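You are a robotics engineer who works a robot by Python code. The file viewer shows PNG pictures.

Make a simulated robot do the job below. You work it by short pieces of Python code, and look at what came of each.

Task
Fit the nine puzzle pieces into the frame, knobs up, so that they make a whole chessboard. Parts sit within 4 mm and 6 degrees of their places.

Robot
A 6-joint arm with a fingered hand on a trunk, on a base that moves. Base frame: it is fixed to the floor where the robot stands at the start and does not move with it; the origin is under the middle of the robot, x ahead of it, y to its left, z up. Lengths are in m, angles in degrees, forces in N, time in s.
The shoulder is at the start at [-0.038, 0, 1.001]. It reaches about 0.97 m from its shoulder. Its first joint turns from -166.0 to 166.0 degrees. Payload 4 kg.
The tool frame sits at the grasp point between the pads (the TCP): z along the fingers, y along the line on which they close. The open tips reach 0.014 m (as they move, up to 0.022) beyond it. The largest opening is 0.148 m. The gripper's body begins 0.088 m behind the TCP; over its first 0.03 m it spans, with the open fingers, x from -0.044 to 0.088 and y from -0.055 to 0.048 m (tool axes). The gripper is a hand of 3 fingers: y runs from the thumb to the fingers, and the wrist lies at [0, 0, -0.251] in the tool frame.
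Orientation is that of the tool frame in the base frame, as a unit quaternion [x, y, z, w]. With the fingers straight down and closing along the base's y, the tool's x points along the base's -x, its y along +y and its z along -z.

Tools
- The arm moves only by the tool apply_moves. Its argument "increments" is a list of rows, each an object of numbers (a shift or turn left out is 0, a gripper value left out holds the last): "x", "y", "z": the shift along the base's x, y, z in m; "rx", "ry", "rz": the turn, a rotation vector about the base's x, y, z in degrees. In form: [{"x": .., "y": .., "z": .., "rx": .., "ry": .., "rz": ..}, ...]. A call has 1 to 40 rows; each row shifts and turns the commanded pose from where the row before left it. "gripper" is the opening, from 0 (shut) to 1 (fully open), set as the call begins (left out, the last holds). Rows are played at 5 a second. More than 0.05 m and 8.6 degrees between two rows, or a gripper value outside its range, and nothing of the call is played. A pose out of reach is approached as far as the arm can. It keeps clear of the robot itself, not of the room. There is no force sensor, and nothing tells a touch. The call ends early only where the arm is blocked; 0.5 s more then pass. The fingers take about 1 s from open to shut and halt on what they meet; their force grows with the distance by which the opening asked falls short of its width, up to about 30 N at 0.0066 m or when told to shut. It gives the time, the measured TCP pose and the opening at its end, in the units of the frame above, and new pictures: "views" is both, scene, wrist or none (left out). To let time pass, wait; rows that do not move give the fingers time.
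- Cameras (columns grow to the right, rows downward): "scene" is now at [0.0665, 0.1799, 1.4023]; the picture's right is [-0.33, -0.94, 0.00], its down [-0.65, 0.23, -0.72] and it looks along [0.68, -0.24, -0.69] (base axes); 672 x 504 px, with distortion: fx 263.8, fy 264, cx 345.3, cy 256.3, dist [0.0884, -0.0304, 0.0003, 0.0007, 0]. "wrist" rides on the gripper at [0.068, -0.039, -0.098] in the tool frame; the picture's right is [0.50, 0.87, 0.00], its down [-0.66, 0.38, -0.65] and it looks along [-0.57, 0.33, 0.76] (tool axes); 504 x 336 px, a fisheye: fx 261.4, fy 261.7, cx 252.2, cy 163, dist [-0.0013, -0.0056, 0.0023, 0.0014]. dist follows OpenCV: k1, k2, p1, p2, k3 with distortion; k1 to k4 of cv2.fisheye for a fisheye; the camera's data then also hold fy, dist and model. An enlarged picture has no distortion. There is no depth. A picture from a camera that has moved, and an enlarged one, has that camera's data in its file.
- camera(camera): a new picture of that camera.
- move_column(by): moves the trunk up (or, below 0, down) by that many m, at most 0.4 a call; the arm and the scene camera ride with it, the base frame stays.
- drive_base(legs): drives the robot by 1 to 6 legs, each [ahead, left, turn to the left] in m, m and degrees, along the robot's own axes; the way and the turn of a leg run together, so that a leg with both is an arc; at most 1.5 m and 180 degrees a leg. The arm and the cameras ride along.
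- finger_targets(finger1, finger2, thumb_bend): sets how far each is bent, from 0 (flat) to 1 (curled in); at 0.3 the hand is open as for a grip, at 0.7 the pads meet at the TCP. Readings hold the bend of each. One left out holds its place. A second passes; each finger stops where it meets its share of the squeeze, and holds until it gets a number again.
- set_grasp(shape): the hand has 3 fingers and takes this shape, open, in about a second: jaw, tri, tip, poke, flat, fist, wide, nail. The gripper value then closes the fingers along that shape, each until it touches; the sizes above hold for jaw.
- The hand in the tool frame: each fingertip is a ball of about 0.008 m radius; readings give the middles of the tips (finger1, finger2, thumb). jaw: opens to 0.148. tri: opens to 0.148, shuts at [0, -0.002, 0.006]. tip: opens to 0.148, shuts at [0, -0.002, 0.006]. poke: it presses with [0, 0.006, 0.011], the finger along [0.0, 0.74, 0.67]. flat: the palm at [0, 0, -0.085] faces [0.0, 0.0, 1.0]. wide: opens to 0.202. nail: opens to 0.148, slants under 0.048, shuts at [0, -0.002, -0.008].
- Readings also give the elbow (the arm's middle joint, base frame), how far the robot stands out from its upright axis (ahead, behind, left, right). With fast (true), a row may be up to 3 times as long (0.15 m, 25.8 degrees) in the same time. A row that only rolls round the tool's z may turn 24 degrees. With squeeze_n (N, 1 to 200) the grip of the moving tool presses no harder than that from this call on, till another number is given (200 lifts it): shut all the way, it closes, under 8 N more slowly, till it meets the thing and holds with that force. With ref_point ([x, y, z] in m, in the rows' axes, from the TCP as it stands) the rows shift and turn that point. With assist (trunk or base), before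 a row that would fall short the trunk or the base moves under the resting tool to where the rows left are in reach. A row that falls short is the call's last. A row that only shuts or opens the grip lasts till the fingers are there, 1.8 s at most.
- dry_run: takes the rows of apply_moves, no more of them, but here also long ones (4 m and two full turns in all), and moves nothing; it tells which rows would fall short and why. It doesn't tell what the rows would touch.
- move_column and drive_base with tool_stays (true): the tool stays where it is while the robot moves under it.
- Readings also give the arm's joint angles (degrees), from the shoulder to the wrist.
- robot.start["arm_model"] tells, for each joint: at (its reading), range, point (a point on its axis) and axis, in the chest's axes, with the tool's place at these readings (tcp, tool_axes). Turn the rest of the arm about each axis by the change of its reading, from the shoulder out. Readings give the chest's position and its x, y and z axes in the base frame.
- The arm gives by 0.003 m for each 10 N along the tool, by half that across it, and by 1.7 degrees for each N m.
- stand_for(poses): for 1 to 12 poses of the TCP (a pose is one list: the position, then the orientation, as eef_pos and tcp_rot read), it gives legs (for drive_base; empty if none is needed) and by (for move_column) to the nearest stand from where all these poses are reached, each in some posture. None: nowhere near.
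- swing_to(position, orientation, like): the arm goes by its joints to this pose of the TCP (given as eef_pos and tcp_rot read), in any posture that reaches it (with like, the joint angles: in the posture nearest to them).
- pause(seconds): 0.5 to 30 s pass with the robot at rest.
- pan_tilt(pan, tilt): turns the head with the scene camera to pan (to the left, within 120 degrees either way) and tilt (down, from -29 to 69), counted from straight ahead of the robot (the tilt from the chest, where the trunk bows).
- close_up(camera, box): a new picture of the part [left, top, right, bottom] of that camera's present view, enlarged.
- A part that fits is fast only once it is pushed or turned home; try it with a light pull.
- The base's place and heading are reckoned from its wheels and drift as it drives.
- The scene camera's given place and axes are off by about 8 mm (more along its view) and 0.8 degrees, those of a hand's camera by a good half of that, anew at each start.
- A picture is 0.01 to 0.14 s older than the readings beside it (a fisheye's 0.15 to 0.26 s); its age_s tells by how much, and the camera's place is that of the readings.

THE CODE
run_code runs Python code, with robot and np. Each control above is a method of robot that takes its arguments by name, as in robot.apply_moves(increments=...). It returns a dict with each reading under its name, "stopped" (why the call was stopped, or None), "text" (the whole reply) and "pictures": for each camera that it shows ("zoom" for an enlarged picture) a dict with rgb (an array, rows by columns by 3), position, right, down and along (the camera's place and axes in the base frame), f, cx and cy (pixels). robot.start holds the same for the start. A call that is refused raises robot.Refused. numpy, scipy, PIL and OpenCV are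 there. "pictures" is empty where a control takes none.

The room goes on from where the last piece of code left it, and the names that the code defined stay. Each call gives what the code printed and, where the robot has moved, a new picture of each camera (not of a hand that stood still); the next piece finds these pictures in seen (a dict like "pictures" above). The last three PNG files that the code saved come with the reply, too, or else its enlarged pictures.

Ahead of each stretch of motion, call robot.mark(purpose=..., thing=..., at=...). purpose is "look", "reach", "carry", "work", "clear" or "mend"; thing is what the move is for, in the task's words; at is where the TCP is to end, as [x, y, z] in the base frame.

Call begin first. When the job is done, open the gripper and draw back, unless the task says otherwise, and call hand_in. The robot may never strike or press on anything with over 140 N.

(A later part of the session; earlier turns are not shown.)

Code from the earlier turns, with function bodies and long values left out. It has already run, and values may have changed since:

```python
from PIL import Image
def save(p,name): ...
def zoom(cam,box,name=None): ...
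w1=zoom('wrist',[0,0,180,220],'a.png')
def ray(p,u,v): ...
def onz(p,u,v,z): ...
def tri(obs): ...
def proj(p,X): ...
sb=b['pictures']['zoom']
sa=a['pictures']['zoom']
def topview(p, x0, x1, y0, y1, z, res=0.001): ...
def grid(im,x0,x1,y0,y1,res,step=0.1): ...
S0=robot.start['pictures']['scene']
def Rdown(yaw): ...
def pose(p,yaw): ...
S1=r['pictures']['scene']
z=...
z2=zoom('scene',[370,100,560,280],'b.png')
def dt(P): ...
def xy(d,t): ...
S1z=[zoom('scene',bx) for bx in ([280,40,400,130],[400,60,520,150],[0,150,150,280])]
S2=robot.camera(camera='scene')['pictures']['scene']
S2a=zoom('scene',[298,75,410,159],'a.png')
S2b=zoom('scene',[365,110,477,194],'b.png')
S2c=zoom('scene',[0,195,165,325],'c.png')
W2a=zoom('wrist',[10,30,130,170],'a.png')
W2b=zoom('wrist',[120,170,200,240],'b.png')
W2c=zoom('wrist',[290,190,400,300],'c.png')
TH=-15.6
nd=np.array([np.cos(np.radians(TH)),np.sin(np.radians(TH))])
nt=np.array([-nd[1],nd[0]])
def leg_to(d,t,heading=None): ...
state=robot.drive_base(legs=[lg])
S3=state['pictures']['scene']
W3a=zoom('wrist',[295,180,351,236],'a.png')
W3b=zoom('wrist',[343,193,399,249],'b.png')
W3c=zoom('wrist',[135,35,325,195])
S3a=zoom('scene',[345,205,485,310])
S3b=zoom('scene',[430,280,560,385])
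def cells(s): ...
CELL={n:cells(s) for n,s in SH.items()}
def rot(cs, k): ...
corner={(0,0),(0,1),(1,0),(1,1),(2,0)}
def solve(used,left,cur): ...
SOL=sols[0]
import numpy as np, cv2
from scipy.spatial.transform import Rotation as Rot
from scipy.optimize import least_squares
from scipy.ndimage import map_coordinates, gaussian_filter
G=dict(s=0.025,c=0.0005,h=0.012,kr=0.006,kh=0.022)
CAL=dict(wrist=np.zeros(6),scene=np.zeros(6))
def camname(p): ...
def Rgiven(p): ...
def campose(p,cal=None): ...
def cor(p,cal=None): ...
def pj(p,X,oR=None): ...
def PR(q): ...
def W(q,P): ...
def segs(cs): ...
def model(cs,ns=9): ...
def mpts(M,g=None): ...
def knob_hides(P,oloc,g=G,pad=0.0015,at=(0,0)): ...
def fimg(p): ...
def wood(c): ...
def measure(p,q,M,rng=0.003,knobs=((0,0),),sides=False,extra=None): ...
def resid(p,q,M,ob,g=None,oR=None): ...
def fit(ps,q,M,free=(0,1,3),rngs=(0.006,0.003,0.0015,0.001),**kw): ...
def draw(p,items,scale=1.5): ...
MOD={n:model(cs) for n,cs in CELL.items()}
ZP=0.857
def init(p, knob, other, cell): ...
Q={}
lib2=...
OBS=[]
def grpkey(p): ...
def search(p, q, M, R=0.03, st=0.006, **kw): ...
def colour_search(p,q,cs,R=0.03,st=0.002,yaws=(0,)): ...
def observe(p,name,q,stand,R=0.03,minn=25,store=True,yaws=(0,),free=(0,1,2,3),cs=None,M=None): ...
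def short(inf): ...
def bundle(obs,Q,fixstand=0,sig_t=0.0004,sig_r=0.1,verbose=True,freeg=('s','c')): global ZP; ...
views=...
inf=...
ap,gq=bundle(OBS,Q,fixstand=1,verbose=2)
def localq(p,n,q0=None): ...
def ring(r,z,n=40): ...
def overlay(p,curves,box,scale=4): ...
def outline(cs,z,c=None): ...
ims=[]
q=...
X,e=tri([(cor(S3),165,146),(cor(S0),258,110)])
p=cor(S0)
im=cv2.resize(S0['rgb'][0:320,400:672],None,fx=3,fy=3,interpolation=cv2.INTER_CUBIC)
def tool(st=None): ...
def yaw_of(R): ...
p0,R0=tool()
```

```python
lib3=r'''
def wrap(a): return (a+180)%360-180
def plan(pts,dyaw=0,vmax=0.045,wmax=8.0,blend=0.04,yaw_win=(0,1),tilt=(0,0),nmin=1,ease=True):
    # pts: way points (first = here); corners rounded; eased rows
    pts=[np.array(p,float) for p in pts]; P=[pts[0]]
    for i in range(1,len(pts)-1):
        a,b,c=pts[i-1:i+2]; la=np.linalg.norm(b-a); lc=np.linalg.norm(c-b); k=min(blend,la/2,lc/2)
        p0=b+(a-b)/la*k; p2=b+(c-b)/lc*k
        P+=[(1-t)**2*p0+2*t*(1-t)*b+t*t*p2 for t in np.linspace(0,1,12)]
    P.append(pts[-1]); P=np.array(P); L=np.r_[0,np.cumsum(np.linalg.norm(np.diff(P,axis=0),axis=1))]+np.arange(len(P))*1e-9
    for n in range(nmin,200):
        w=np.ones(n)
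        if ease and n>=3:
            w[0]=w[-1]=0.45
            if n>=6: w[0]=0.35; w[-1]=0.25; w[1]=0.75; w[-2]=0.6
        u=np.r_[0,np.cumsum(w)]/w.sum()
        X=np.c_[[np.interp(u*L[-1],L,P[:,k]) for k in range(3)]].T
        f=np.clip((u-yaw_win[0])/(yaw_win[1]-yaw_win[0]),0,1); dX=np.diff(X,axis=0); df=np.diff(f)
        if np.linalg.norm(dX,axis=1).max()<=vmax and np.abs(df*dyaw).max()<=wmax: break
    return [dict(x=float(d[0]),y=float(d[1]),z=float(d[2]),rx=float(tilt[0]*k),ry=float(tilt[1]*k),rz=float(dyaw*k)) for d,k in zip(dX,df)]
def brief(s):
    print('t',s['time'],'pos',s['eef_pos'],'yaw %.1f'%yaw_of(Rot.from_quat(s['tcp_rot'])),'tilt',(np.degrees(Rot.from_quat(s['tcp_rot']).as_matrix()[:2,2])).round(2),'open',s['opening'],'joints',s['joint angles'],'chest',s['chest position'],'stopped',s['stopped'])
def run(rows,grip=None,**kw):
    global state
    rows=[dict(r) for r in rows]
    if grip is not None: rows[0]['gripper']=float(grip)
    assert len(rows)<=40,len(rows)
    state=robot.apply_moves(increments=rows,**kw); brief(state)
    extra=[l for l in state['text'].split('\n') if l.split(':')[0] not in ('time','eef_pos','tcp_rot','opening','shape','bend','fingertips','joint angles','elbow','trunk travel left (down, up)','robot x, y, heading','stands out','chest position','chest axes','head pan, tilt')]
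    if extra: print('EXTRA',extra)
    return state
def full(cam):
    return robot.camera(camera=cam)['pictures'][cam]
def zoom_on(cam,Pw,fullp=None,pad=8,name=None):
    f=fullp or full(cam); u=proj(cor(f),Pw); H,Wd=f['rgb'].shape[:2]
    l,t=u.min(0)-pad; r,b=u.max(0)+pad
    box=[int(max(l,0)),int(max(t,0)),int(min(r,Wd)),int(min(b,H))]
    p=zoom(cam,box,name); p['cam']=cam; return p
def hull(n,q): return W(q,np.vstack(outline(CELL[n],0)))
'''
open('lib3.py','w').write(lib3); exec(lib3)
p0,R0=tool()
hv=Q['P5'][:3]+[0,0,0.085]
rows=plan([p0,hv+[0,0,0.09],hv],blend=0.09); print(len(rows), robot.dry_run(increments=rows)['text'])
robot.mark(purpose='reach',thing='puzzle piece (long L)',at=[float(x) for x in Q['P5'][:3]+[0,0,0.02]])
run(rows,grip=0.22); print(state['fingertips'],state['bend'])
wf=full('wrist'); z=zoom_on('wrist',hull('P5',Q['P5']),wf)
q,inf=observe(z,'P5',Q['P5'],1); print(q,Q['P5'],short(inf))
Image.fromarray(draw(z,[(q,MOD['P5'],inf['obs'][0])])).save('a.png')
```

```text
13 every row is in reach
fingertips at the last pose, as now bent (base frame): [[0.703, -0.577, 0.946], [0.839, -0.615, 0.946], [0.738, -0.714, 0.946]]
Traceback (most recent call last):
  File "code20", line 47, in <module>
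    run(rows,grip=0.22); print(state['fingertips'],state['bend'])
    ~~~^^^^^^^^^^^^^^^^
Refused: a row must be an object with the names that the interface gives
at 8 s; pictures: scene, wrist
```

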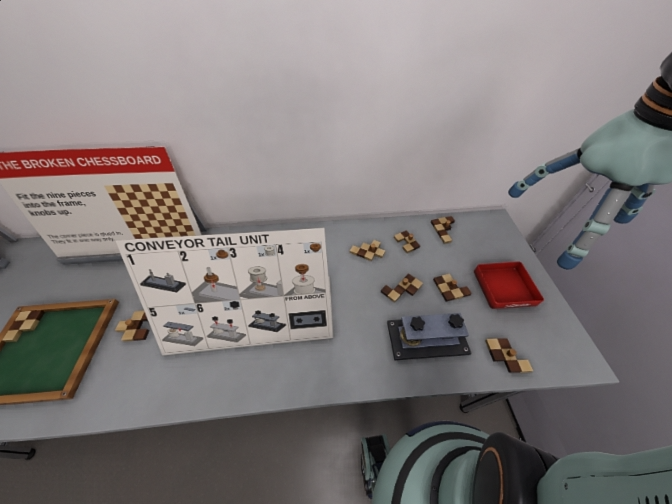

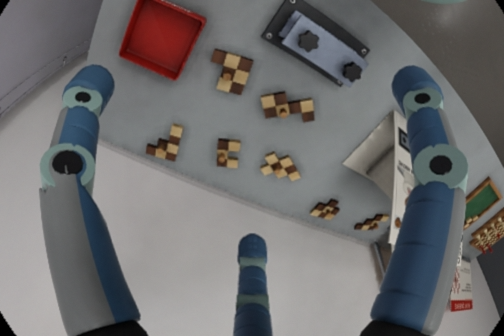

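```python
lib3=lib3.replace("if grip is not None: rows[0]['gripper']=float(grip)","if grip is not None: kw['gripper']=float(grip)")
open('lib3.py','w').write(lib3); exec(lib3)
robot.mark(purpose='reach',thing='puzzle piece (long L)',at=[float(x) for x in Q['P5'][:3]+[0,0,0.02]])
run(rows,grip=0.22); print(state['fingertips'],state['bend'])
wf=full('wrist'); z=zoom_on('wrist',hull('P5',Q['P5']),wf)
q,inf=observe(z,'P5',Q['P5'],1); print(q,Q['P5'],short(inf))
Image.fromarray(draw(z,[(q,MOD['P5'],inf['obs'][0])])).save('a.png')
```

```text
t 11.1 pos [0.7605, -0.6358, 0.9535] yaw -15.9 tilt [0. 0.] open 0.0322 joints [17.1, 61.3, 0.0, 39.9, 1.7, 73.5, -107.5] chest [0.1421, -0.2476, 1.1566] stopped None
EXTRA ["joints allow a turn about the tool's z of: [280.0, -60.0]"]
[[0.0206, 0.0125, 0.0062], [-0.021, 0.0122, 0.0062], [0.0003, -0.0247, 0.0064]] [0.61, 0.61, 0.61]
[  0.7586  -0.6358   0.8645 263.7823   0.       0.    ] [  0.7601  -0.6356   0.8658 263.7319   0.       0.    ] {'n': 109, 'nall': 109, 'rms': 0.42, 'sd': array([0.062, 0.032, 0.119, 0.044]), 'sc': 0.98}
at 11 s; pictures: scene, wrist, a.png
```

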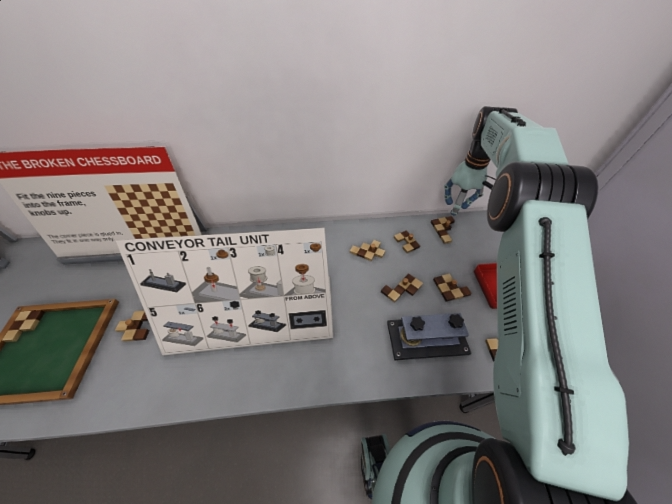

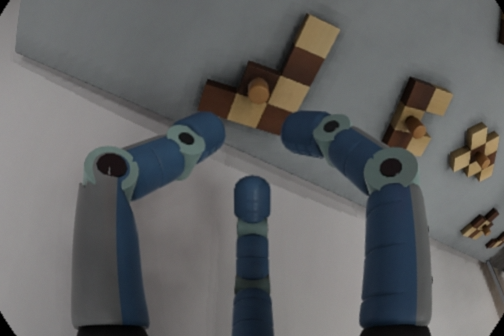

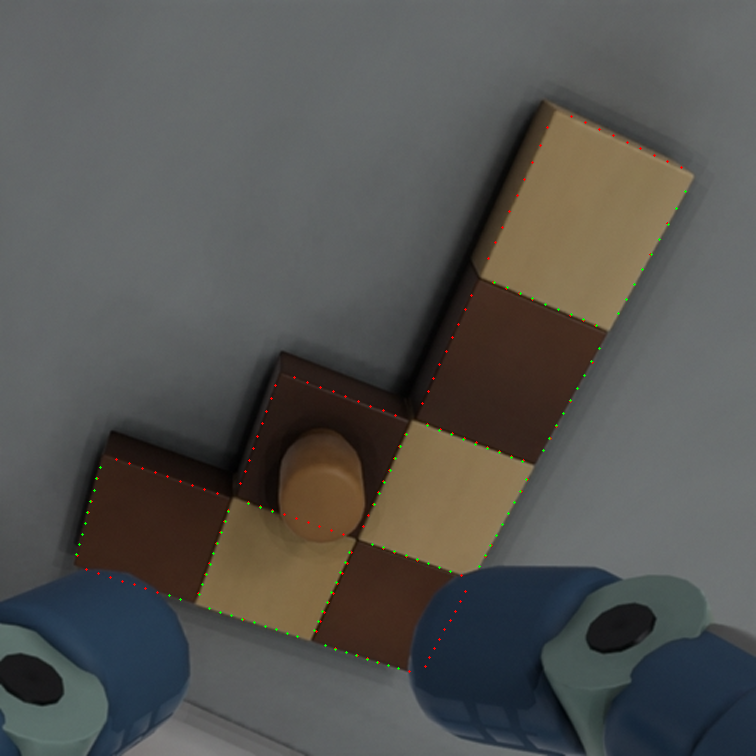

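```python
def tipsW(st=None):
    st=st or state; p,R=tool(st); return p+R.apply(np.array(st['fingertips']))
zt=zoom('wrist',[170,90,340,240]); zt['cam']='wrist'
im=cv2.resize(zt['rgb'],None,fx=2,fy=2,interpolation=cv2.INTER_CUBIC)
for cal,col in ((np.zeros(6),(255,0,0)),(CAL['wrist'],(0,255,0))):
    oR=campose(zt,cal)
    for T in tipsW():
        v=T-oR[0]; v/=np.linalg.norm(v); a_=np.cross(v,[0,0,1]); a_/=np.linalg.norm(a_); b_=np.cross(v,a_); an=np.linspace(0,2*np.pi,60)
        u=(pj(zt,T+0.008*(np.cos(an)[:,None]*a_+np.sin(an)[:,None]*b_),oR)+.5)*2; cv2.polylines(im,[u.astype(np.int32)],False,col,1)
Image.fromarray(im).save('a.png')
p,R=tool(); print(R.inv().apply(zt['position']-p), R.inv().apply(campose(zt)[0]-p))
```

```text
[ 0.0686 -0.0395 -0.0963] [ 0.0696 -0.0453 -0.0973]
at 11 s; pictures: a.png
```

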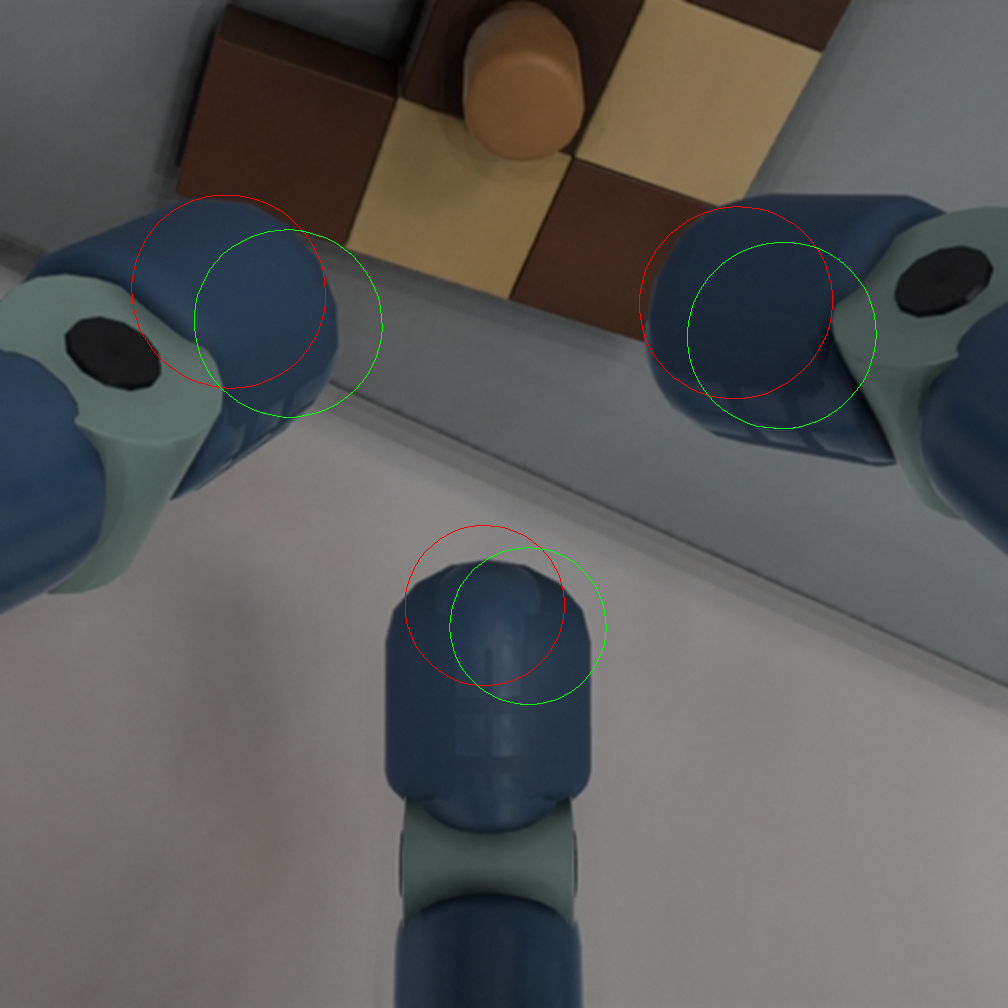

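```python
lib2=lib2.replace("out.append(x[idx['zf']]/5)","out.append(x[idx['zf']]/5); v=x[idx['wrist']]; out+= [h(np.r_[v[:3]/1000,np.radians(v[3:])]) for h in HOOKS]").replace("OBS=[]   #","#")
HOOKS=[]; open('lib2.py','w').write(lib2); exec(lib2)
MT=np.array([0.0681,-0.0390,-0.0972]); MR=R.inv().as_matrix()@Rgiven(zt); print(MR)
tipT=np.array(state['fingertips']); ztf={k:zt[k] for k in ('f','cx','cy')}
def hook_tips(cal):
    o=MT+MR@cal[:3]; Rc=MR@Rot.from_rotvec(cal[3:]).as_matrix(); u=pj(ztf,tipT,(o,Rc))*2+1
    return np.array([(u[1,0]-488)/4,((u[0,0]+u[2,0])/2-493)/8,(u[0,1]-312)/14,(u[2,1]-318)/14,(u[1,1]-635)/14])
HOOKS=[hook_tips]
for n in ('P4','P3'):
    zz=zoom_on('wrist',hull(n,Q[n]),wf); q_,inf=observe(zz,n,Q[n],1); print(n,q_,short(inf))
ap,gq=bundle(OBS,Q,fixstand=1,sig_t=0.0007,verbose=2); ap(); G['s']=0.026; print(G,hook_tips(CAL['wrist']))
q5=localq(z,'P5'); print(q5,Q['P5'])
```

```text
[[ 0.4998 -0.6562 -0.5653]
 [ 0.8661  0.3776  0.3275]
 [-0.0015 -0.6533  0.7571]]
P4 [  0.75    -0.4885   0.8627 276.7177   0.       0.    ] {'n': 65, 'nall': 66, 'rms': 0.35, 'sd': array([0.087, 0.271, 0.254, 0.046]), 'sc': 0.84}
P3 [  0.7544  -0.3564   0.8647 223.1183   0.       0.    ] {'n': 84, 'nall': 89, 'rms': 0.25, 'sd': array([0.044, 0.181, 0.101, 0.029]), 'sc': 0.95}
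rms px 0.252
g [26.07  0.52] +- [0.05 0.02]
z [861.98] +- [2.31]
zf [0.] +- [5.]
wrist [-0.99 -2.78  0.36  0.08  0.1  -0.16] +- [0.4  0.69 2.44 0.06 0.09 0.1 ]
scene [ 3.52  1.07 -3.5   0.75 -0.33 -0.21] +- [1.57 1.   2.06 0.05 0.08 0.11]
('st', 0) [-2.32  5.26  0.44] +- [1.07 1.06 0.07]
('scene', np.float64(0.0332), np.float64(0.1671), np.float64(1.3747)) [ 0.39  0.97  0.06  0.04  0.02 -0.  ]
('scene', np.float64(0.0193), np.float64(0.1671), np.float64(1.5269)) [-0.27 -0.05  0.07 -0.01  0.04 -0.02]
('scene', np.float64(0.0665), np.float64(0.1799), np.float64(1.4023)) [ 0.08 -0.14 -0.71 -0.02 -0.03  0.02]
('wrist', np.float64(0.2415), np.float64(-0.1929), np.float64(1.1905)) [ 0.82 -1.28 -0.8   0.07 -0.02  0.08]
('wrist', np.float64(0.2391), np.float64(-0.1933), np.float64(1.3402)) [-1.77  1.    2.18  0.03  0.    0.06]
('scene', np.float64(0.2874), np.float64(-0.079), np.float64(1.5394)) [-0.13 -0.76  0.54  0.01 -0.03  0.  ]
('wrist', np.float64(0.3632), np.float64(-0.5125), np.float64(1.3392)) [ 0.42 -0.55 -0.72 -0.06 -0.03 -0.08]
('wrist', np.float64(0.6837), np.float64(-0.655), np.float64(1.0498)) [ 0.01  0.67 -0.7  -0.04  0.04 -0.07]
{'s': 0.026, 'c': np.float64(0.0005190567788590727), 'h': 0.012, 'kr': 0.007, 'kh': 0.02} [ 0.5801 -0.3478  0.9953 -0.3278 -0.7983]
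[  0.7594  -0.6317   0.8615 263.8088   0.       0.    ] [  0.7598  -0.6316   0.862  263.8614   0.       0.    ]
at 11 s; pictures: 052_zoom.png, 053_zoom.png
```

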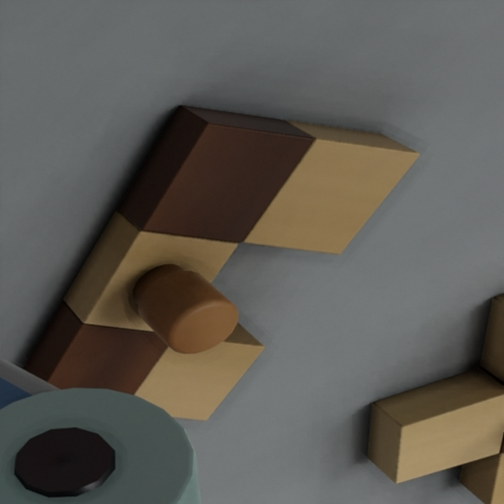

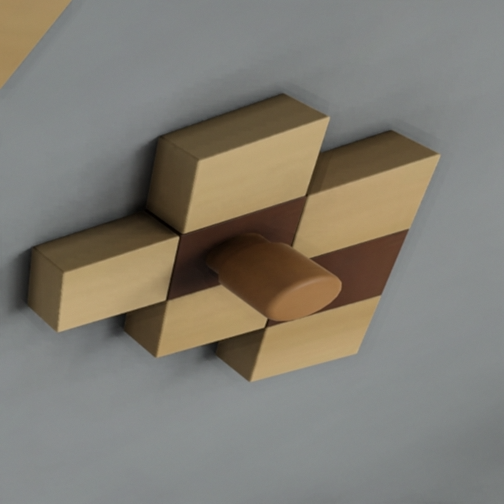

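```python
def toolc(p):  # tool pose as the wrist picture's camera data give it
    Rt=Rgiven(p)@MR.T; return np.array(p['position'])-Rt@MT, Rt
def tzoom(n,q,wf=None,pad=8):
    return zoom_on('wrist',hull(n,q),wf,pad)
pc,Rt=toolc(z); tg=q5[:3]+[0,0,0.0185]; print(pc,tg)
rows=plan([pc,[tg[0],tg[1],tg[2]+0.035],tg],vmax=0.022,blend=0.02)
run(rows)
wf=full('wrist'); z=tzoom('P5',q5,wf)
q,inf=observe(z,'P5',q5,1,R=0.008); pc,Rt=toolc(z); print(q,short(inf),'in tool',Rt.T@(q[:3]-pc))
Image.fromarray(draw(z,[(q,MOD['P5'],inf['obs'][0])])).save('a.png')
zt2=zoom('wrist',[185,110,325,250],'b.png')
zs=zoom('scene',[410,160,520,250],'c.png')
```

```text
[ 0.7599 -0.6361  0.9526] [ 0.7594 -0.6317  0.88  ]
t 12.5 pos [0.7597, -0.6318, 0.8796] yaw -15.9 tilt [0. 0.] open 0.0322 joints [16.6, 66.1, 0.0, 42.4, 1.8, 66.1, -107.3] chest [0.1421, -0.2477, 1.1566] stopped None
EXTRA ["joints allow a turn about the tool's z of: [280.0, -60.0]"]
[  0.76    -0.6307   0.8621 263.8742   0.       0.    ] {'n': 69, 'nall': 70, 'rms': 0.33, 'sd': array([0.047, 0.036, 0.066, 0.036]), 'sc': 0.65} in tool [0.0001 0.0003 0.016 ]
at 12 s; pictures: scene, wrist, a.png, b.png, c.png
```

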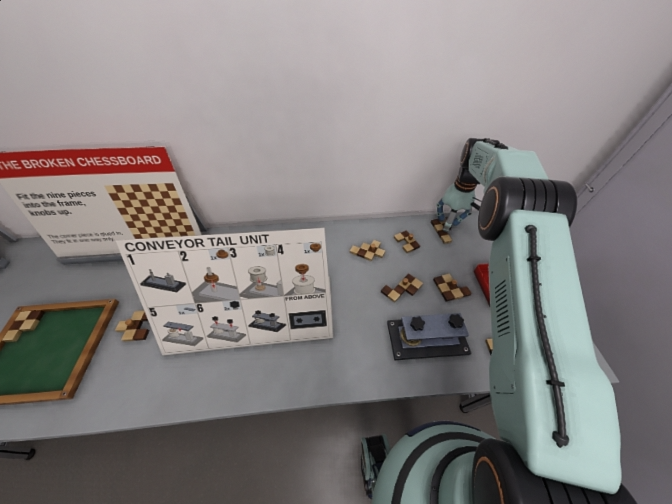

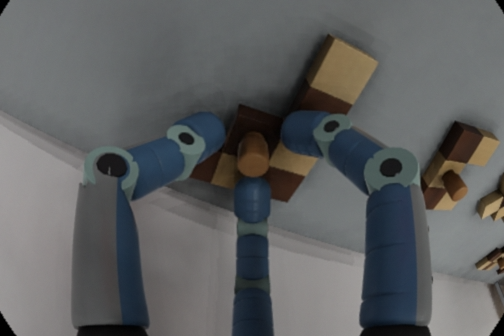

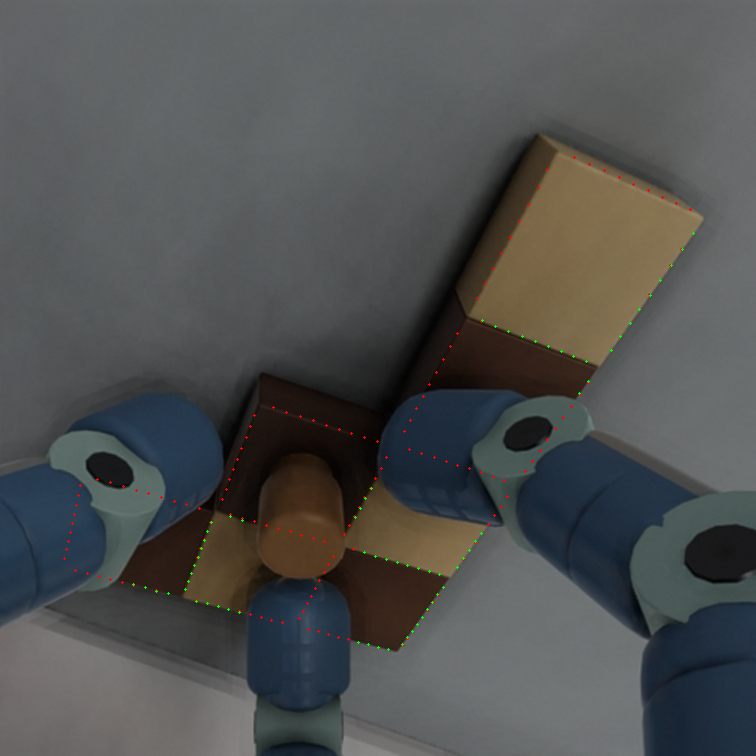

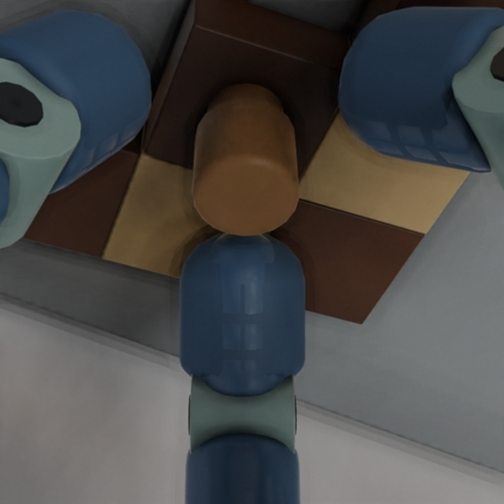

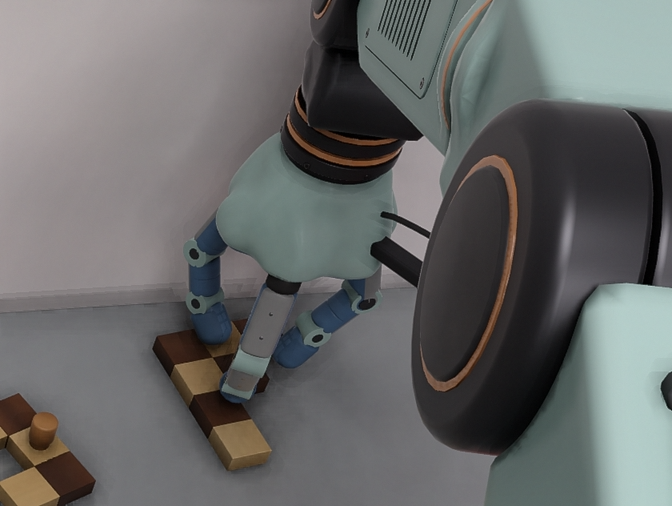

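```python
run([dict(z=0.0)],grip=0.0,squeeze_n=15); print(state['fingertips'],state['bend'])
wf=full('wrist'); z=tzoom('P5',q,wf)
qg,inf=fit(z,q,MOD['P5'],free=(0,1,2,3),rngs=(0.003,0.0015,0.001),sides=True); pc,Rt=toolc(z); print(qg,short(inf),'in tool',Rt.T@(qg[:3]-pc))
Image.fromarray(draw(z,[(qg,MOD['P5'],inf['obs'][0])])).save('a.png')
```

```text
t 14.1 pos [0.7598, -0.6318, 0.8792] yaw -15.9 tilt [0. 0.] open 0.0095 joints [16.6, 66.1, 0.0, 42.4, 1.8, 66.1, -107.3] chest [0.1422, -0.2477, 1.1565] stopped None
EXTRA ["joints allow a turn about the tool's z of: [280.0, -60.0]"]
[[0.0105, 0.0067, 0.0056], [-0.0111, 0.0068, 0.0054], [0.0, -0.0105, 0.0049]] [0.67, 0.68, 0.68]
[  0.7606  -0.6296   0.863  266.1879   0.       0.    ] {'n': 74, 'nall': 75, 'rms': 0.41, 'sd': array([0.041, 0.054, 0.076, 0.048])} in tool [-0.0001  0.0015  0.0146]
at 14 s; pictures: scene, wrist, a.png
```

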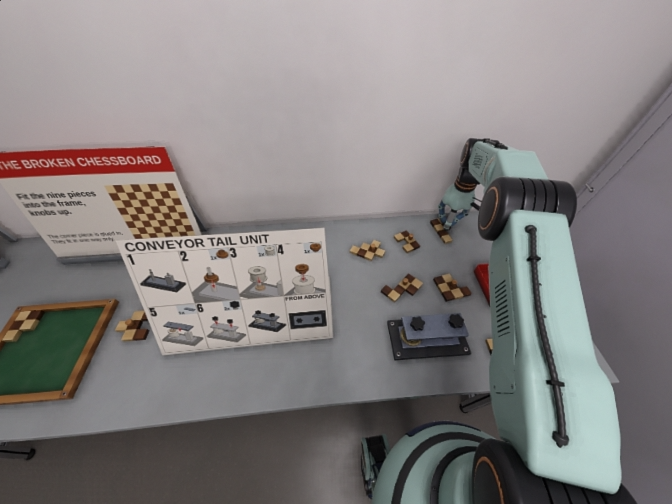

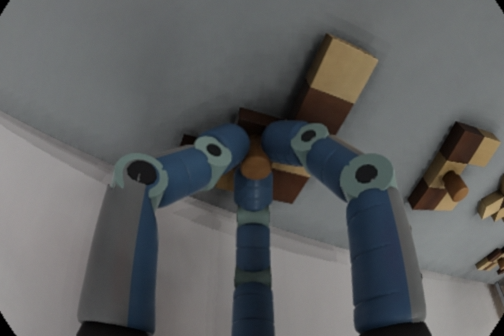

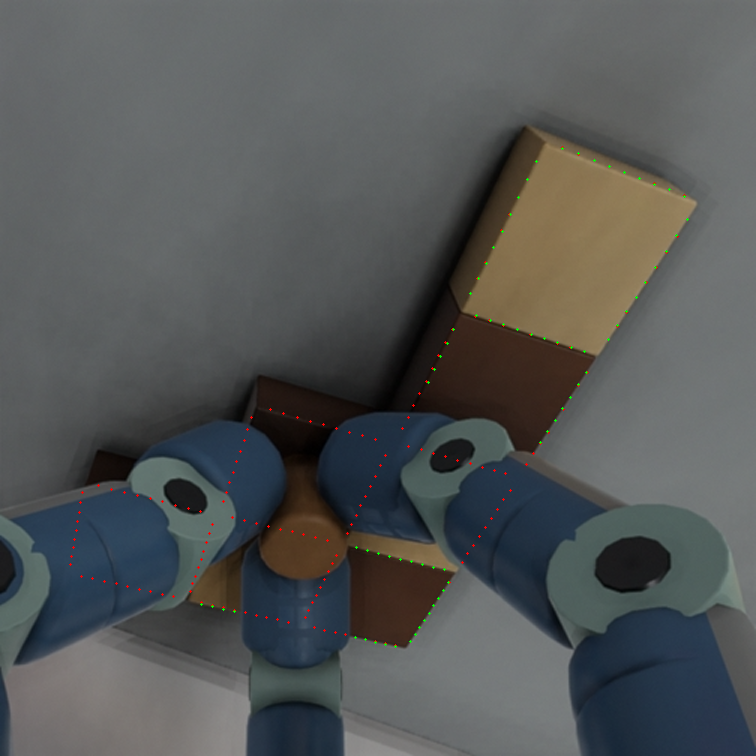

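```python
lib4=r'''
G.setdefault('a',0.1045); G.setdefault('w',0.014); G.setdefault('hz',0.0)
GK=['s','c','h','a','w','hz']
def lin(**k): return np.array([k.get(n,0.) for n in GK])
def gv(g=None): g=g or G; return np.array([g[k] for k in GK])
CORNER=[(r-3.5,c-3.5,(r+c)%2==0) for r,c in sorted(corner)]
def piece_edges(cs,ns=9):
    A=[];T=[]
    for m,t,n,k,l in segs(cs):
        for a in np.linspace(-0.40,0.40,ns):
            g=m+t*a; o=float(k=='out')
            for bot in ((0,1) if o else (0,)):
                A.append([lin(s=g[0],c=-n[0]*o),lin(s=g[1],c=-n[1]*o),lin(h=-bot)]); T.append([t[0],t[1],0])
    return np.array(A),np.array(T)
def frame_edges():
    A,T=piece_edges(CORNER); A=list(A);T=list(T)
    for n in ((1,0),(0,1),(-1,0),(0,-1)):
        t=(-n[1],n[0])
        for a in np.linspace(-3.85,3.85,48):
            for w,z in ((0,lin(hz=1)),(0,lin(h=-1)),(1,lin(hz=1))):
                A.append([lin(s=a*t[0],a=n[0],w=n[0]*w),lin(s=a*t[1],a=n[1],w=n[1]*w),z]); T.append([t[0],t[1],0])
    return np.array(A),np.array(T)
EDG={n:piece_edges(cs) for n,cs in CELL.items() if n!='F'}; EDG['F']=frame_edges()
# materials: 0 table,1 light,2 dark,3 frame,4 felt,5 knob
def boxes(n):
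    s,c,h=G['s'],G['c'],G['h']; cs=CORNER if n=='F' else CELL[n]; d={(r,k) for r,k,l in cs}; B=[]
    for r,k,l in cs:
        f=lambda dr,dk: s/2-(0 if (r+dr,k+dk) in d else c)
        B.append([k*s-f(0,-1),-r*s-f(1,0),-h,k*s+f(0,1),-r*s+f(-1,0),0,1 if l else 2])
    if n=='F':
        a,w,z=G['a'],G['w'],G['hz']; b=a+w; lo=-h-0.003
        B+=[[-b,-b,lo,-a,b,z,3],[a,-b,lo,b,b,z,3],[-a,a,lo,a,b,z,3],[-a,-b,lo,a,-a,z,3],[-a,-a,lo,a,a,-h,4]]
    else:
        k=G['kr']+0.0008; B.append([-k,-k,0,k,k,G['kh']+0.001,5])
    return np.array(B)
def cast(o,D,scene):
    best=np.full(len(D),9.); lab=np.zeros((len(D),3),int); lab[:,0]=-1   # object, material, face axis
    for oi,(n,q) in enumerate(scene.items()):
        B=boxes(n); R=PR(q); ol=R.T@(o-q[:3]); Dl=D@R; Dl=np.where(np.abs(Dl)<1e-9,1e-9,Dl)
        t1=(B[None,:,0:3]-ol)/Dl[:,None]; t2=(B[None,:,3:6]-ol)/Dl[:,None]
        tn=np.minimum(t1,t2); t0=tn.max(2); tf=np.maximum(t1,t2).min(2); t0=np.where((t0<=tf)&(t0>0),t0,9.)
        j=t0.argmin(1); ii=np.arange(len(D)); t=t0[ii,j]; m=t<best
        best[m]=t[m]; lab[m,0]=oi; lab[m,1]=B[j[m],6]; lab[m,2]=tn[ii,j].argmax(1)[m]
    return best,lab
def okcol(c,mat,face):
    R,Gc,B=c
    if mat==0: return abs(R-B)<0.16*max(R,B)+3 and abs(Gc-(R+B)/2)<0.07*Gc+2 and R>25
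    if mat==1: return R>B*1.2 and 0.70*R<Gc<0.98*R and R>(45 if face==2 else 20)
    if mat==2: return R>=B*1.08 and Gc<0.80*R+1 and R<135
    if mat==3: return R>B*1.4 and 0.45*R<Gc<0.80*R
    if mat==4: return Gc>R*1.1 and Gc>B*1.03 and R<90
    return False
def epts(n,i=slice(None),g=None): return EDG[n][0][i]@gv(g)
def meas(p,n,scene,rng,anybg=False):
    q=scene[n]; o,R=campose(p); Pw=W(q,epts(n)); T=EDG[n][1]@PR(q).T; H,Wd=p['rgb'].shape[:2]
    z=(Pw-o)@R[:,2]; u=pj(p,Pw); I=np.where((z>0.03)&(u[:,0]>8)&(u[:,1]>8)&(u[:,0]<Wd-8)&(u[:,1]<H-8))[0]
    if len(I)==0: return np.zeros((0,6))
    Pw,T,u,z=Pw[I],T[I],u[I],z[I]; ut=pj(p,Pw+T*1e-3)-u; lt=np.linalg.norm(ut,axis=1); t=ut/lt[:,None]; nn=np.c_[t[:,1],-t[:,0]]
    def dirs(uv): D=np.c_[(uv[:,0]-p['cx'])/p['f'],(uv[:,1]-p['cy'])/p['f'],np.ones(len(uv))]@R.T; return D/np.linalg.norm(D,axis=1)[:,None]
    dist=np.linalg.norm(Pw-o,axis=1); labs={}; dep={}
    for k in (-4.5,-0.4,0.4,4.5): dep[k],labs[k]=cast(o,dirs(u+nn*k),scene)
    oi=list(scene).index(n); tol=0.0006+2*dist/p['f']
    own=((np.abs(dep[-0.4]-dist)<tol)&(labs[-0.4][:,0]==oi))|((np.abs(dep[0.4]-dist)<tol)&(labs[0.4][:,0]==oi))
    ok=own&(labs[-4.5]==labs[-0.4]).all(1)&(labs[4.5]==labs[0.4]).all(1)&(labs[-0.4][:,1:]!=labs[0.4][:,1:]).any(1)&(labs[-0.4][:,1]!=5)&(labs[0.4][:,1]!=5)
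    ok&=(np.minimum(dep[-0.4],dep[0.4])>dist-tol)
    im=fimg(p); res=[]; sc=p['f']/z
    for i in np.where(ok)[0]:
        L=min(max(rng*sc[i],1.5),60); ss=np.arange(-np.ceil(L)-5,np.ceil(L)+5.01,0.5); wd=min(lt[i],4)
        pts=u[i]+ss[:,None,None]*nn[i]+np.linspace(-wd,wd,5)[None,:,None]*t[i]
        if pts.min()<1 or pts[...,0].max()>Wd-2 or pts[...,1].max()>H-2: continue
        pr=np.stack([map_coordinates(im[...,k],[pts[...,1],pts[...,0]],order=1).mean(1) for k in range(3)],1)
        gr=np.r_[0,np.linalg.norm(pr[2:]-pr[:-2],axis=1),0]; la,lb=labs[-0.4][i],labs[0.4][i]; best=None
        for j in range(9,len(ss)-9):
            if gr[j]>=gr[j-1] and gr[j]>gr[j+1] and gr[j]>2.5:
                ca=pr[j-8:j-5].mean(0); cb=pr[j+6:j+9].mean(0)
                if np.linalg.norm(ca-cb)<9 or not(okcol(ca,*la[1:]) and okcol(cb,*lb[1:])): continue
                if la[1]==lb[1] and la[2]!=lb[2] and 2 in(la[2],lb[2]) and (ca[0]>cb[0])!=(la[2]==2): continue
                s_=gr[j]/(1+(ss[j]/L)**2)
                if best is None or s_>best[0]: best=(s_,j,ca,cb)
        if best is None: continue
        _,j,ca,cb=best; dv=cb-ca; a=(pr[j-6:j+7]-ca)@dv/(dv@dv); x=ss[j+6]+0.25-np.clip(a,-0.1,1.1).sum()*0.5
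        wgt=min(1,np.linalg.norm(dv)/30)*(0.5 if la[1]==lb[1] else 1)
        res.append([I[i],*(u[i]+x*nn[i]),*nn[i],wgt])
    return np.array(res).reshape(-1,6)
def res2(p,n,q,ob,g=None,oR=None):
    if len(ob)==0: return np.zeros(0)
    u=pj(p,W(q,epts(n,ob[:,0].astype(int),g)),oR); return ((u-ob[:,1:3])*ob[:,3:5]).sum(1)*ob[:,5]
def fit2(ps,n,scene,free=(0,1,2,3),rngs=(0.003,0.0015,0.0008),prior=None,sig=None):
    if isinstance(ps,dict): ps=[ps]
    scene=dict(scene); q=np.array(scene[n],float); free=list(free); scl=np.array([1e-3]*3+[1.]*3); q0=q.copy() if prior is None else prior
    sg=np.array([50,50,50,20,20,20.]) if sig is None else np.array(sig,float)
    for k,rg in enumerate(rngs):
        scene[n]=q; obs=[meas(p,n,scene,rg) for p in ps]; N=sum(len(o) for o in obs)
        if N<8: return q,dict(n=N,rms=9,obs=obs,sd=None)
        def f(x):
            qq=q.copy(); qq[free]+=x*scl[free]
            return np.concatenate([res2(p,n,qq,ob) for p,ob in zip(ps,obs)])
        def fp(x): qq=q.copy(); qq[free]+=x*scl[free]; return ((qq-q0)/scl/sg)[free]*0.5
        x=np.zeros(len(free))
        for it in range(12):
            r=f(x); cs_=max(0.6,1.5*np.median(np.abs(r))); w=1/np.sqrt(1+(r/cs_)**2)
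            J=np.array([(f(x+e*1e-3)-r)/1e-3 for e in np.eye(len(free))]).T*w[:,None]; rp=fp(x); Jp=np.diag(0.5/sg[free])
            Hs=J.T@J+Jp.T@Jp; x=x-np.linalg.solve(Hs,J.T@(r*w)+Jp.T@rp)
        r=f(x); q=q.copy(); q[free]+=x*scl[free]
    inl=np.abs(r)<1.5
    return q,dict(n=int(inl.sum()),nall=len(r),rms=round(float(r[inl].std()),2),sd=(np.sqrt(np.diag(np.linalg.inv(Hs)))*max(r[inl].std(),0.3)).round(3),obs=obs)
def draw2(p,items,scale=1.5):
    im=cv2.resize(p['rgb'],None,fx=scale,fy=scale,interpolation=cv2.INTER_CUBIC)
    for n,q,ob in items:
        if ob is None or len(ob)==0: continue
        r=res2(p,n,q,ob)
        for (x,y),e in zip(ob[:,1:3],r): cv2.circle(im,(int((x+.5)*scale),int((y+.5)*scale)),1,(0,255,0) if abs(e)<1 else (255,0,0),-1)
    return im
def slot(n,qF):
    k,R,C,_=SOL[n]; P=W(qF,[(C-3.5)*G['s'],(3.5-R)*G['s'],0])[0]; return np.array([*P,qF[3]+90*k,qF[4],qF[5]])
'''
open('lib4.py','w').write(lib4); exec(lib4)
SF=zoom('scene',[0,285,150,410]); SF['cam']='scene'
c1=onz(cor(S2c),422,75,ZP+0.003); c2=onz(cor(S2c),439,325,ZP+0.003); c3=onz(cor(S2c),89,181,ZP+0.003); c4=onz(cor(S2c),61,461,ZP+0.003)
cen=(c1+c2+c3+c4)/4; v=c1+c2-c3-c4; print(cen,np.linalg.norm(c1-c2),np.linalg.norm(c1-c3),np.linalg.norm(c2-c4))
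qF0=np.array([cen[0],cen[1],ZP+0.003,np.degrees(np.arctan2(v[1],v[0])),0,0])
qF0,inf=fit2(S2c,'F',{'F':qF0},free=(0,1,3),rngs=(0.004,0.003,0.002)); print(qF0,short(inf))
qF0,inf=fit2(S2c,'F',{'F':qF0},rngs=(0.003,0.002)); print(qF0,short(inf))
Image.fromarray(draw2(S2c,[('F',qF0,inf['obs'][0])])).save('a.png')
qF1,inf=fit2(SF,'F',{'F':qF0+[0.004,-0.005,0,-0.4,0,0]},free=(0,1,3),rngs=(0.008,0.005,0.003,0.002)); print(qF1,short(inf),dt(qF1))
Image.fromarray(draw2(SF,[('F',qF1,inf['obs'][0])])).save('b.png')
qh,inf=fit2(z,'P5',{'P5':qg},free=range(6)); print(qh,short(inf))
Image.fromarray(draw2(z,[('P5',qh,inf['obs'][0])])).save('c.png')
```

```text
[0.7573 0.5432 0.865 ] 0.2265118182342757 0.22594566266931093 0.2257816339253261
[   0.7571    0.5434    0.865  -105.3659    0.        0.    ] {'n': 307, 'nall': 502, 'rms': 0.68, 'sd': array([0.056, 0.044, 0.031])}
[   0.7479    0.5385    0.8731 -105.3387    0.        0.    ] {'n': 543, 'nall': 545, 'rms': 0.81, 'sd': array([0.293, 0.158, 0.252, 0.035])}
[   0.7549    0.5287    0.8731 -105.736     0.        0.    ] {'n': 423, 'nall': 446, 'rms': 0.82, 'sd': array([0.05 , 0.061, 0.037])} [0.198 0.712]
[  0.7609  -0.6292   0.8626 265.7865  -0.6896  -0.8332] {'n': 89, 'nall': 90, 'rms': 0.28, 'sd': array([0.03 , 0.041, 0.055, 0.042, 0.086, 0.059])}
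at 14 s; pictures: a.png, b.png, c.png
```

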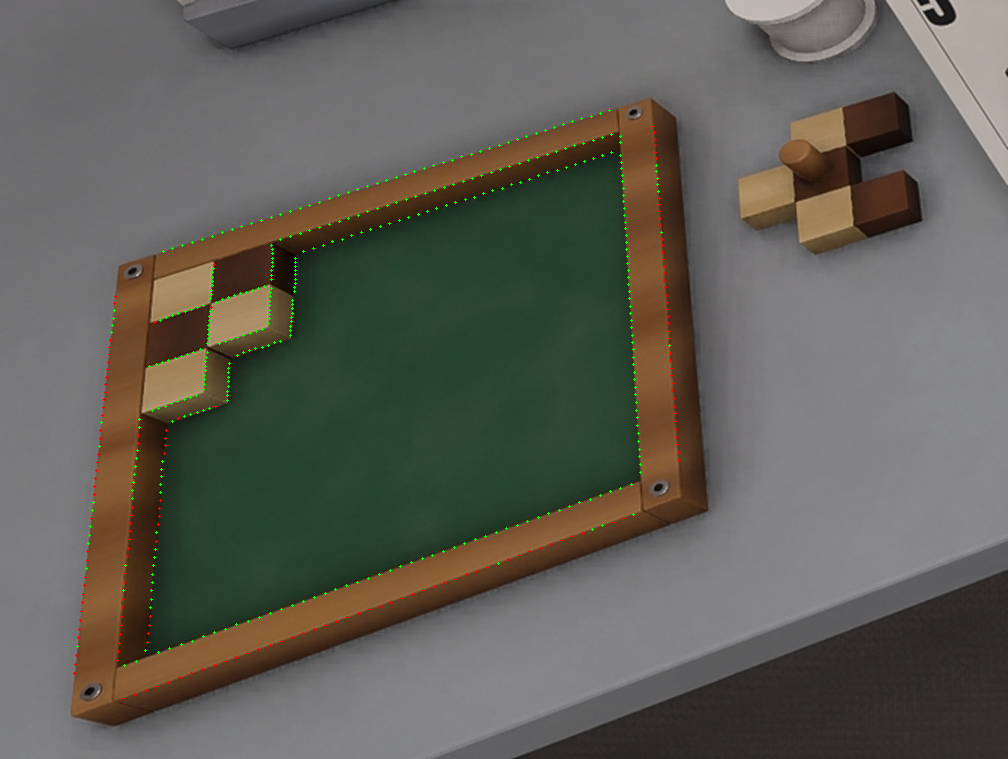

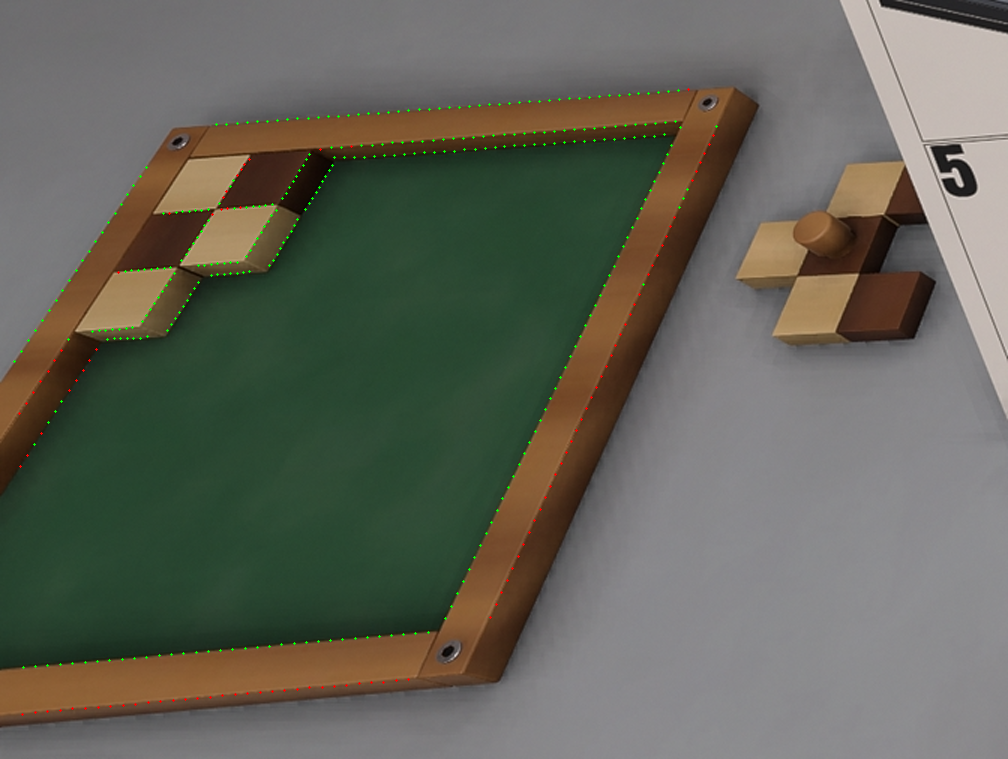

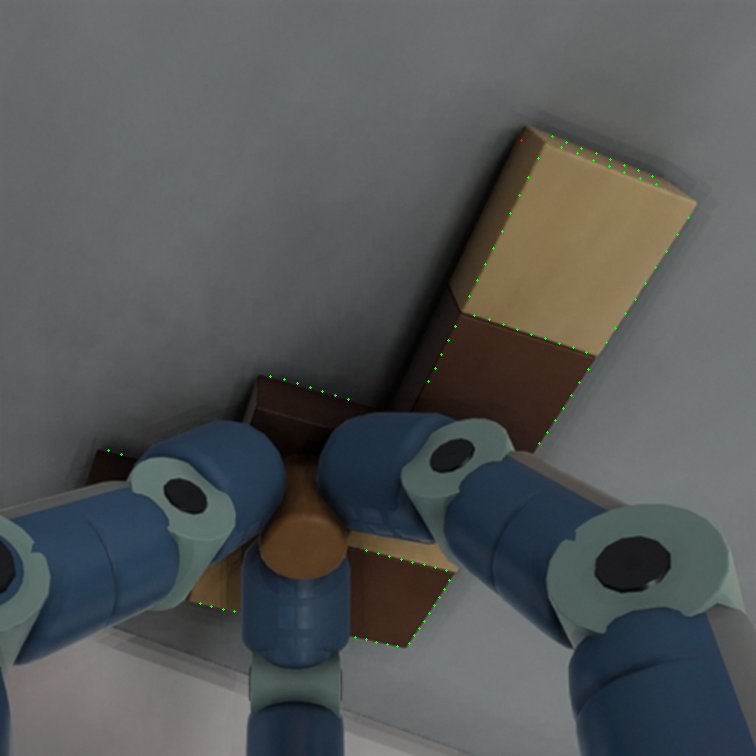

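```python
def fitdims(items,keys=('a','w','hz'),its=3,free=(0,1,2,3)):
    # items: list of [p,scene]
    free=list(free); scl=np.array([1e-3]*3+[1.]*3)[free]; k=len(keys); m=len(free)
    for it in range(its):
        obs=[meas(p,'F',sc,0.002) for p,sc in items]
        def f(x):
            g=dict(G); g.update({kk:G[kk]+v/1000 for kk,v in zip(keys,x)}); out=[]
            for i,((p,sc),ob) in enumerate(zip(items,obs)):
                q=sc['F'].copy(); q[free]+=x[k+m*i:k+m*i+m]*scl; out.append(res2(p,'F',q,ob,g))
            return np.concatenate(out)
        sol=least_squares(f,np.zeros(k+m*len(items)),loss='cauchy',f_scale=0.8); x=sol.x
        for kk,v in zip(keys,x): G[kk]+=v/1000
        for i,(p,sc) in enumerate(items): sc['F']=sc['F'].copy(); sc['F'][free]+=x[k+m*i:k+m*i+m]*scl
    print({kk:round(G[kk]*1000,2) for kk in keys},'rms',np.median(np.abs(sol.fun)).round(2)*1.48,[len(o) for o in obs]); 
    for p,sc in items: print(sc['F'])
qa,_=fit2(sa,'F',{'F':qF0},free=(0,1,3),rngs=(0.005,0.003,0.002)); qw,_=fit2(W2c,'F',{'F':qF0},free=(0,1,3),rngs=(0.008,0.005,0.003,0.002))
FI=[[S2c,{'F':qF0}],[SF,{'F':qF1}],[sa,{'F':qa}],[W2c,{'F':qw}]]
fitdims(FI)
qF=FI[1][1]['F']
for n in SOL: print(n,dt(slot(n,qF)),round(wrap(slot(n,qF)[3]-Q[n][3]),1))
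p0,R0=tool(); y0=yaw_of(R0); dnow,tnow=dt(state['robot x, y, heading'])
def test(P,yawt,dL,tL):
    off=np.r_[nd*(dL-dnow)+nt*(tL-tnow),0]; tg=np.array(P[:3])-off+[0,0,0.017]; up=np.r_[xy(0.25,tnow),1.2]
    a=up-p0; b=tg+[0,0,0.15]-up
    t=robot.dry_run(increments=[dict(x=a[0],y=a[1],z=a[2]),dict(x=b[0],y=b[1],z=b[2],rz=yawt+TH-y0),dict(z=-0.15)])['text']
    return t.split('fingertips')[0].strip()
for tL in (0.2,0.26):
    for n,yw in (('P4',0),('P8',-90),('P6',60),('P5',-99)): print(tL,'slot',n,test(slot(n,qF),yw,-0.12,tL))
    for n in ('P3','P4','P6','P7','P8','P2','P9'): print(tL,n,test(Q[n],-90,-0.12,tL))
```

```text
{'a': np.float64(104.61), 'w': np.float64(16.15), 'hz': np.float64(-0.69)} rms 0.19240000000000002 [574, 489, 599, 574]
[   0.754     0.5415    0.8678 -105.3079    0.        0.    ]
[   0.7589    0.5341    0.8673 -105.8066    0.        0.    ]
[   0.7545    0.5408    0.8667 -105.3088    0.        0.    ]
[   0.7483    0.5421    0.8711 -105.2145    0.        0.    ]
P6 [0.265 0.731] 137.1
P5 [0.265 0.653] -99.7
P8 [0.213 0.783] -88.1
P7 [0.213 0.705] -11.3
P3 [0.213 0.653] 120.9
P1 [0.161 0.758] -178.2
P4 [0.135 0.81 ] 157.4
P9 [0.135 0.706] 158.3
P2 [0.135 0.654] 173.9
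0.2 slot P4 every row is in reach
0.2 slot P8 every row is in reach
0.2 slot P6 every row is in reach
0.2 slot P5 every row is in reach
0.2 P3 every row is in reach
0.2 P4 would fall short: row 2, 3 (row 2: the arm is stretched; short by 0.058 m and 10.0 degrees; no clear posture reaches the last pose from here; it does with the base 0.071 m ahead and -0.071 to the left; it does with the tool turned by [-8.0, -29.0, 0.0] degrees about the base axes; with assist the robot looks for a place from which the rows are in reach)
0.2 P6 every row is in reach
0.2 P7 every row is in reach
0.2 P8 every row is in reach
0.2 P2 every row is in reach
0.2 P9 every row is in reach
0.26 slot P4 every row is in reach
0.26 slot P8 every row is in reach
0.26 slot P6 every row is in reach
0.26 slot P5 every row is in reach
0.26 P3 every row is in reach
0.26 P4 would fall short: row 2, 3 (row 2: the arm is stretched; short by 0.106 m and 16.0 degrees; no clear posture reaches the last pose from here; it does with the base 0.2 m ahead and 0.0 to the left; it does with the tool turned by [-26.0, -15.0, 0.0] degrees about the base axes; with assist the robot looks for a place from which the rows are in reach)
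0.26 P6 every row is in reach
0.26 P7 would fall short: row 2, 3 (row 2: the arm is stretched; short by 0.024 m and 3.0 degrees; no clear posture reaches the last pose from here; it does with the base 0.0 m ahead and -0.1 to the left; it does with the tool turned by [-13.0, -7.0, 0.0] degrees about the base axes; with assist the robot looks for a place from which the rows are in reach)
0.26 P8 every row is in reach
0.26 P2 every row is in reach
0.26 P9 every row is in reach
at 14 s; pictures: scene, wrist
```

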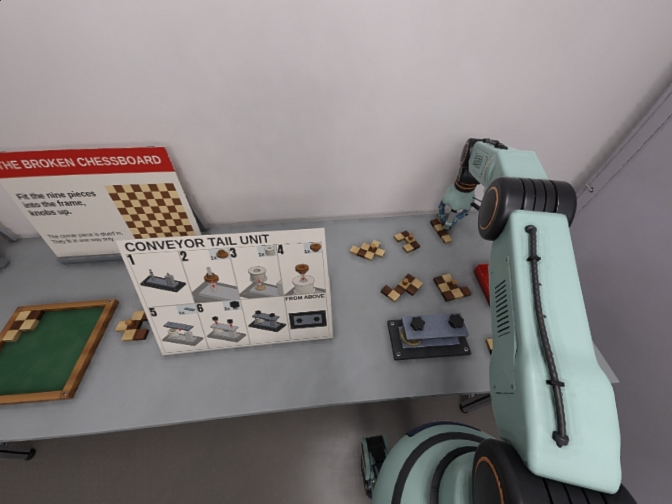

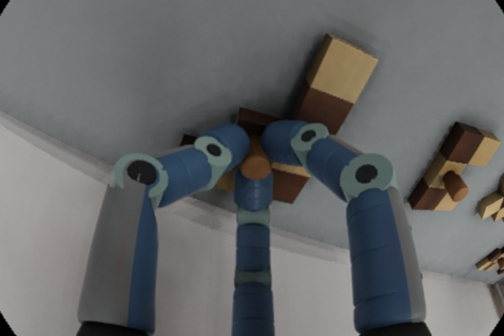

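```python
G.update(a=0.1045,w=0.016,hz=-0.0005)
print('body front',[dt(onz(cor(S3),440,420,z_)) for z_ in (1.0,0.9,0.8)])
def held_from(p,q):
    o,R=campose(p); return (R.T@(q[:3]-o),R.T@PR(q))
def held_pose(p,H):
    o,R=campose(p); Rq=R@H[1]; yaw=np.degrees(np.arctan2(Rq[1,0],Rq[0,0]))
    tv=(Rot.from_matrix(Rq)*Rot.from_euler('z',-yaw,degrees=True)).as_rotvec(degrees=True)
    return np.array([*(o+R@H[0]),yaw+tv[2],tv[0],tv[1]])
HELD=held_from(z,qh)
def P3d(d,t,z_): return np.r_[xy(d,t),z_]
p0,R0=tool()
rows=plan([p0,p0+[0,0,0.09],P3d(0.40,-0.2,1.21)],dyaw=-50,yaw_win=(0.2,1),blend=0.045)
print(len(rows),robot.dry_run(increments=rows)['text'])
robot.mark(purpose='carry',thing='puzzle piece (long L)',at=[float(x) for x in slot('P5',qF)[:3]+[0,0,0.016]])
run(rows)
wf=full('wrist'); qh=held_pose(wf,HELD); z=tzoom('P5',qh,wf)
qh2,inf=fit2(z,'P5',{'P5':qh},free=range(6)); print(qh,qh2,short(inf))
Image.fromarray(draw2(z,[('P5',qh2,inf['obs'][0])])).save('a.png')
```

```text
body front [array([-0.052, -0.166]), array([-0.044, -0.197]), array([-0.037, -0.227])]
12 every row is in reach
fingertips at the last pose, as now bent (base frame): [[0.706, -0.391, 1.204], [0.715, -0.411, 1.205], [0.694, -0.408, 1.205]]
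t 17.0 pos [0.7034, -0.4047, 1.2098] yaw -65.7 tilt [-0.12 -0.19] open 0.0097 joints [-0.5, 21.8, 0.0, 70.0, -0.3, 82.7, -39.6] chest [0.1422, -0.2476, 1.1566] stopped None
EXTRA ["joints allow a turn about the tool's z of: [210.0, -130.0]"]
[   0.705    -0.4028    1.1961 -144.0539   -1.2333    0.1442] [   0.7048   -0.403     1.1963 -144.1843   -0.7592    0.6164] {'n': 108, 'nall': 108, 'rms': 0.38, 'sd': array([0.047, 0.024, 0.068, 0.047, 0.091, 0.103])}
at 17 s; pictures: scene, wrist, a.png
```

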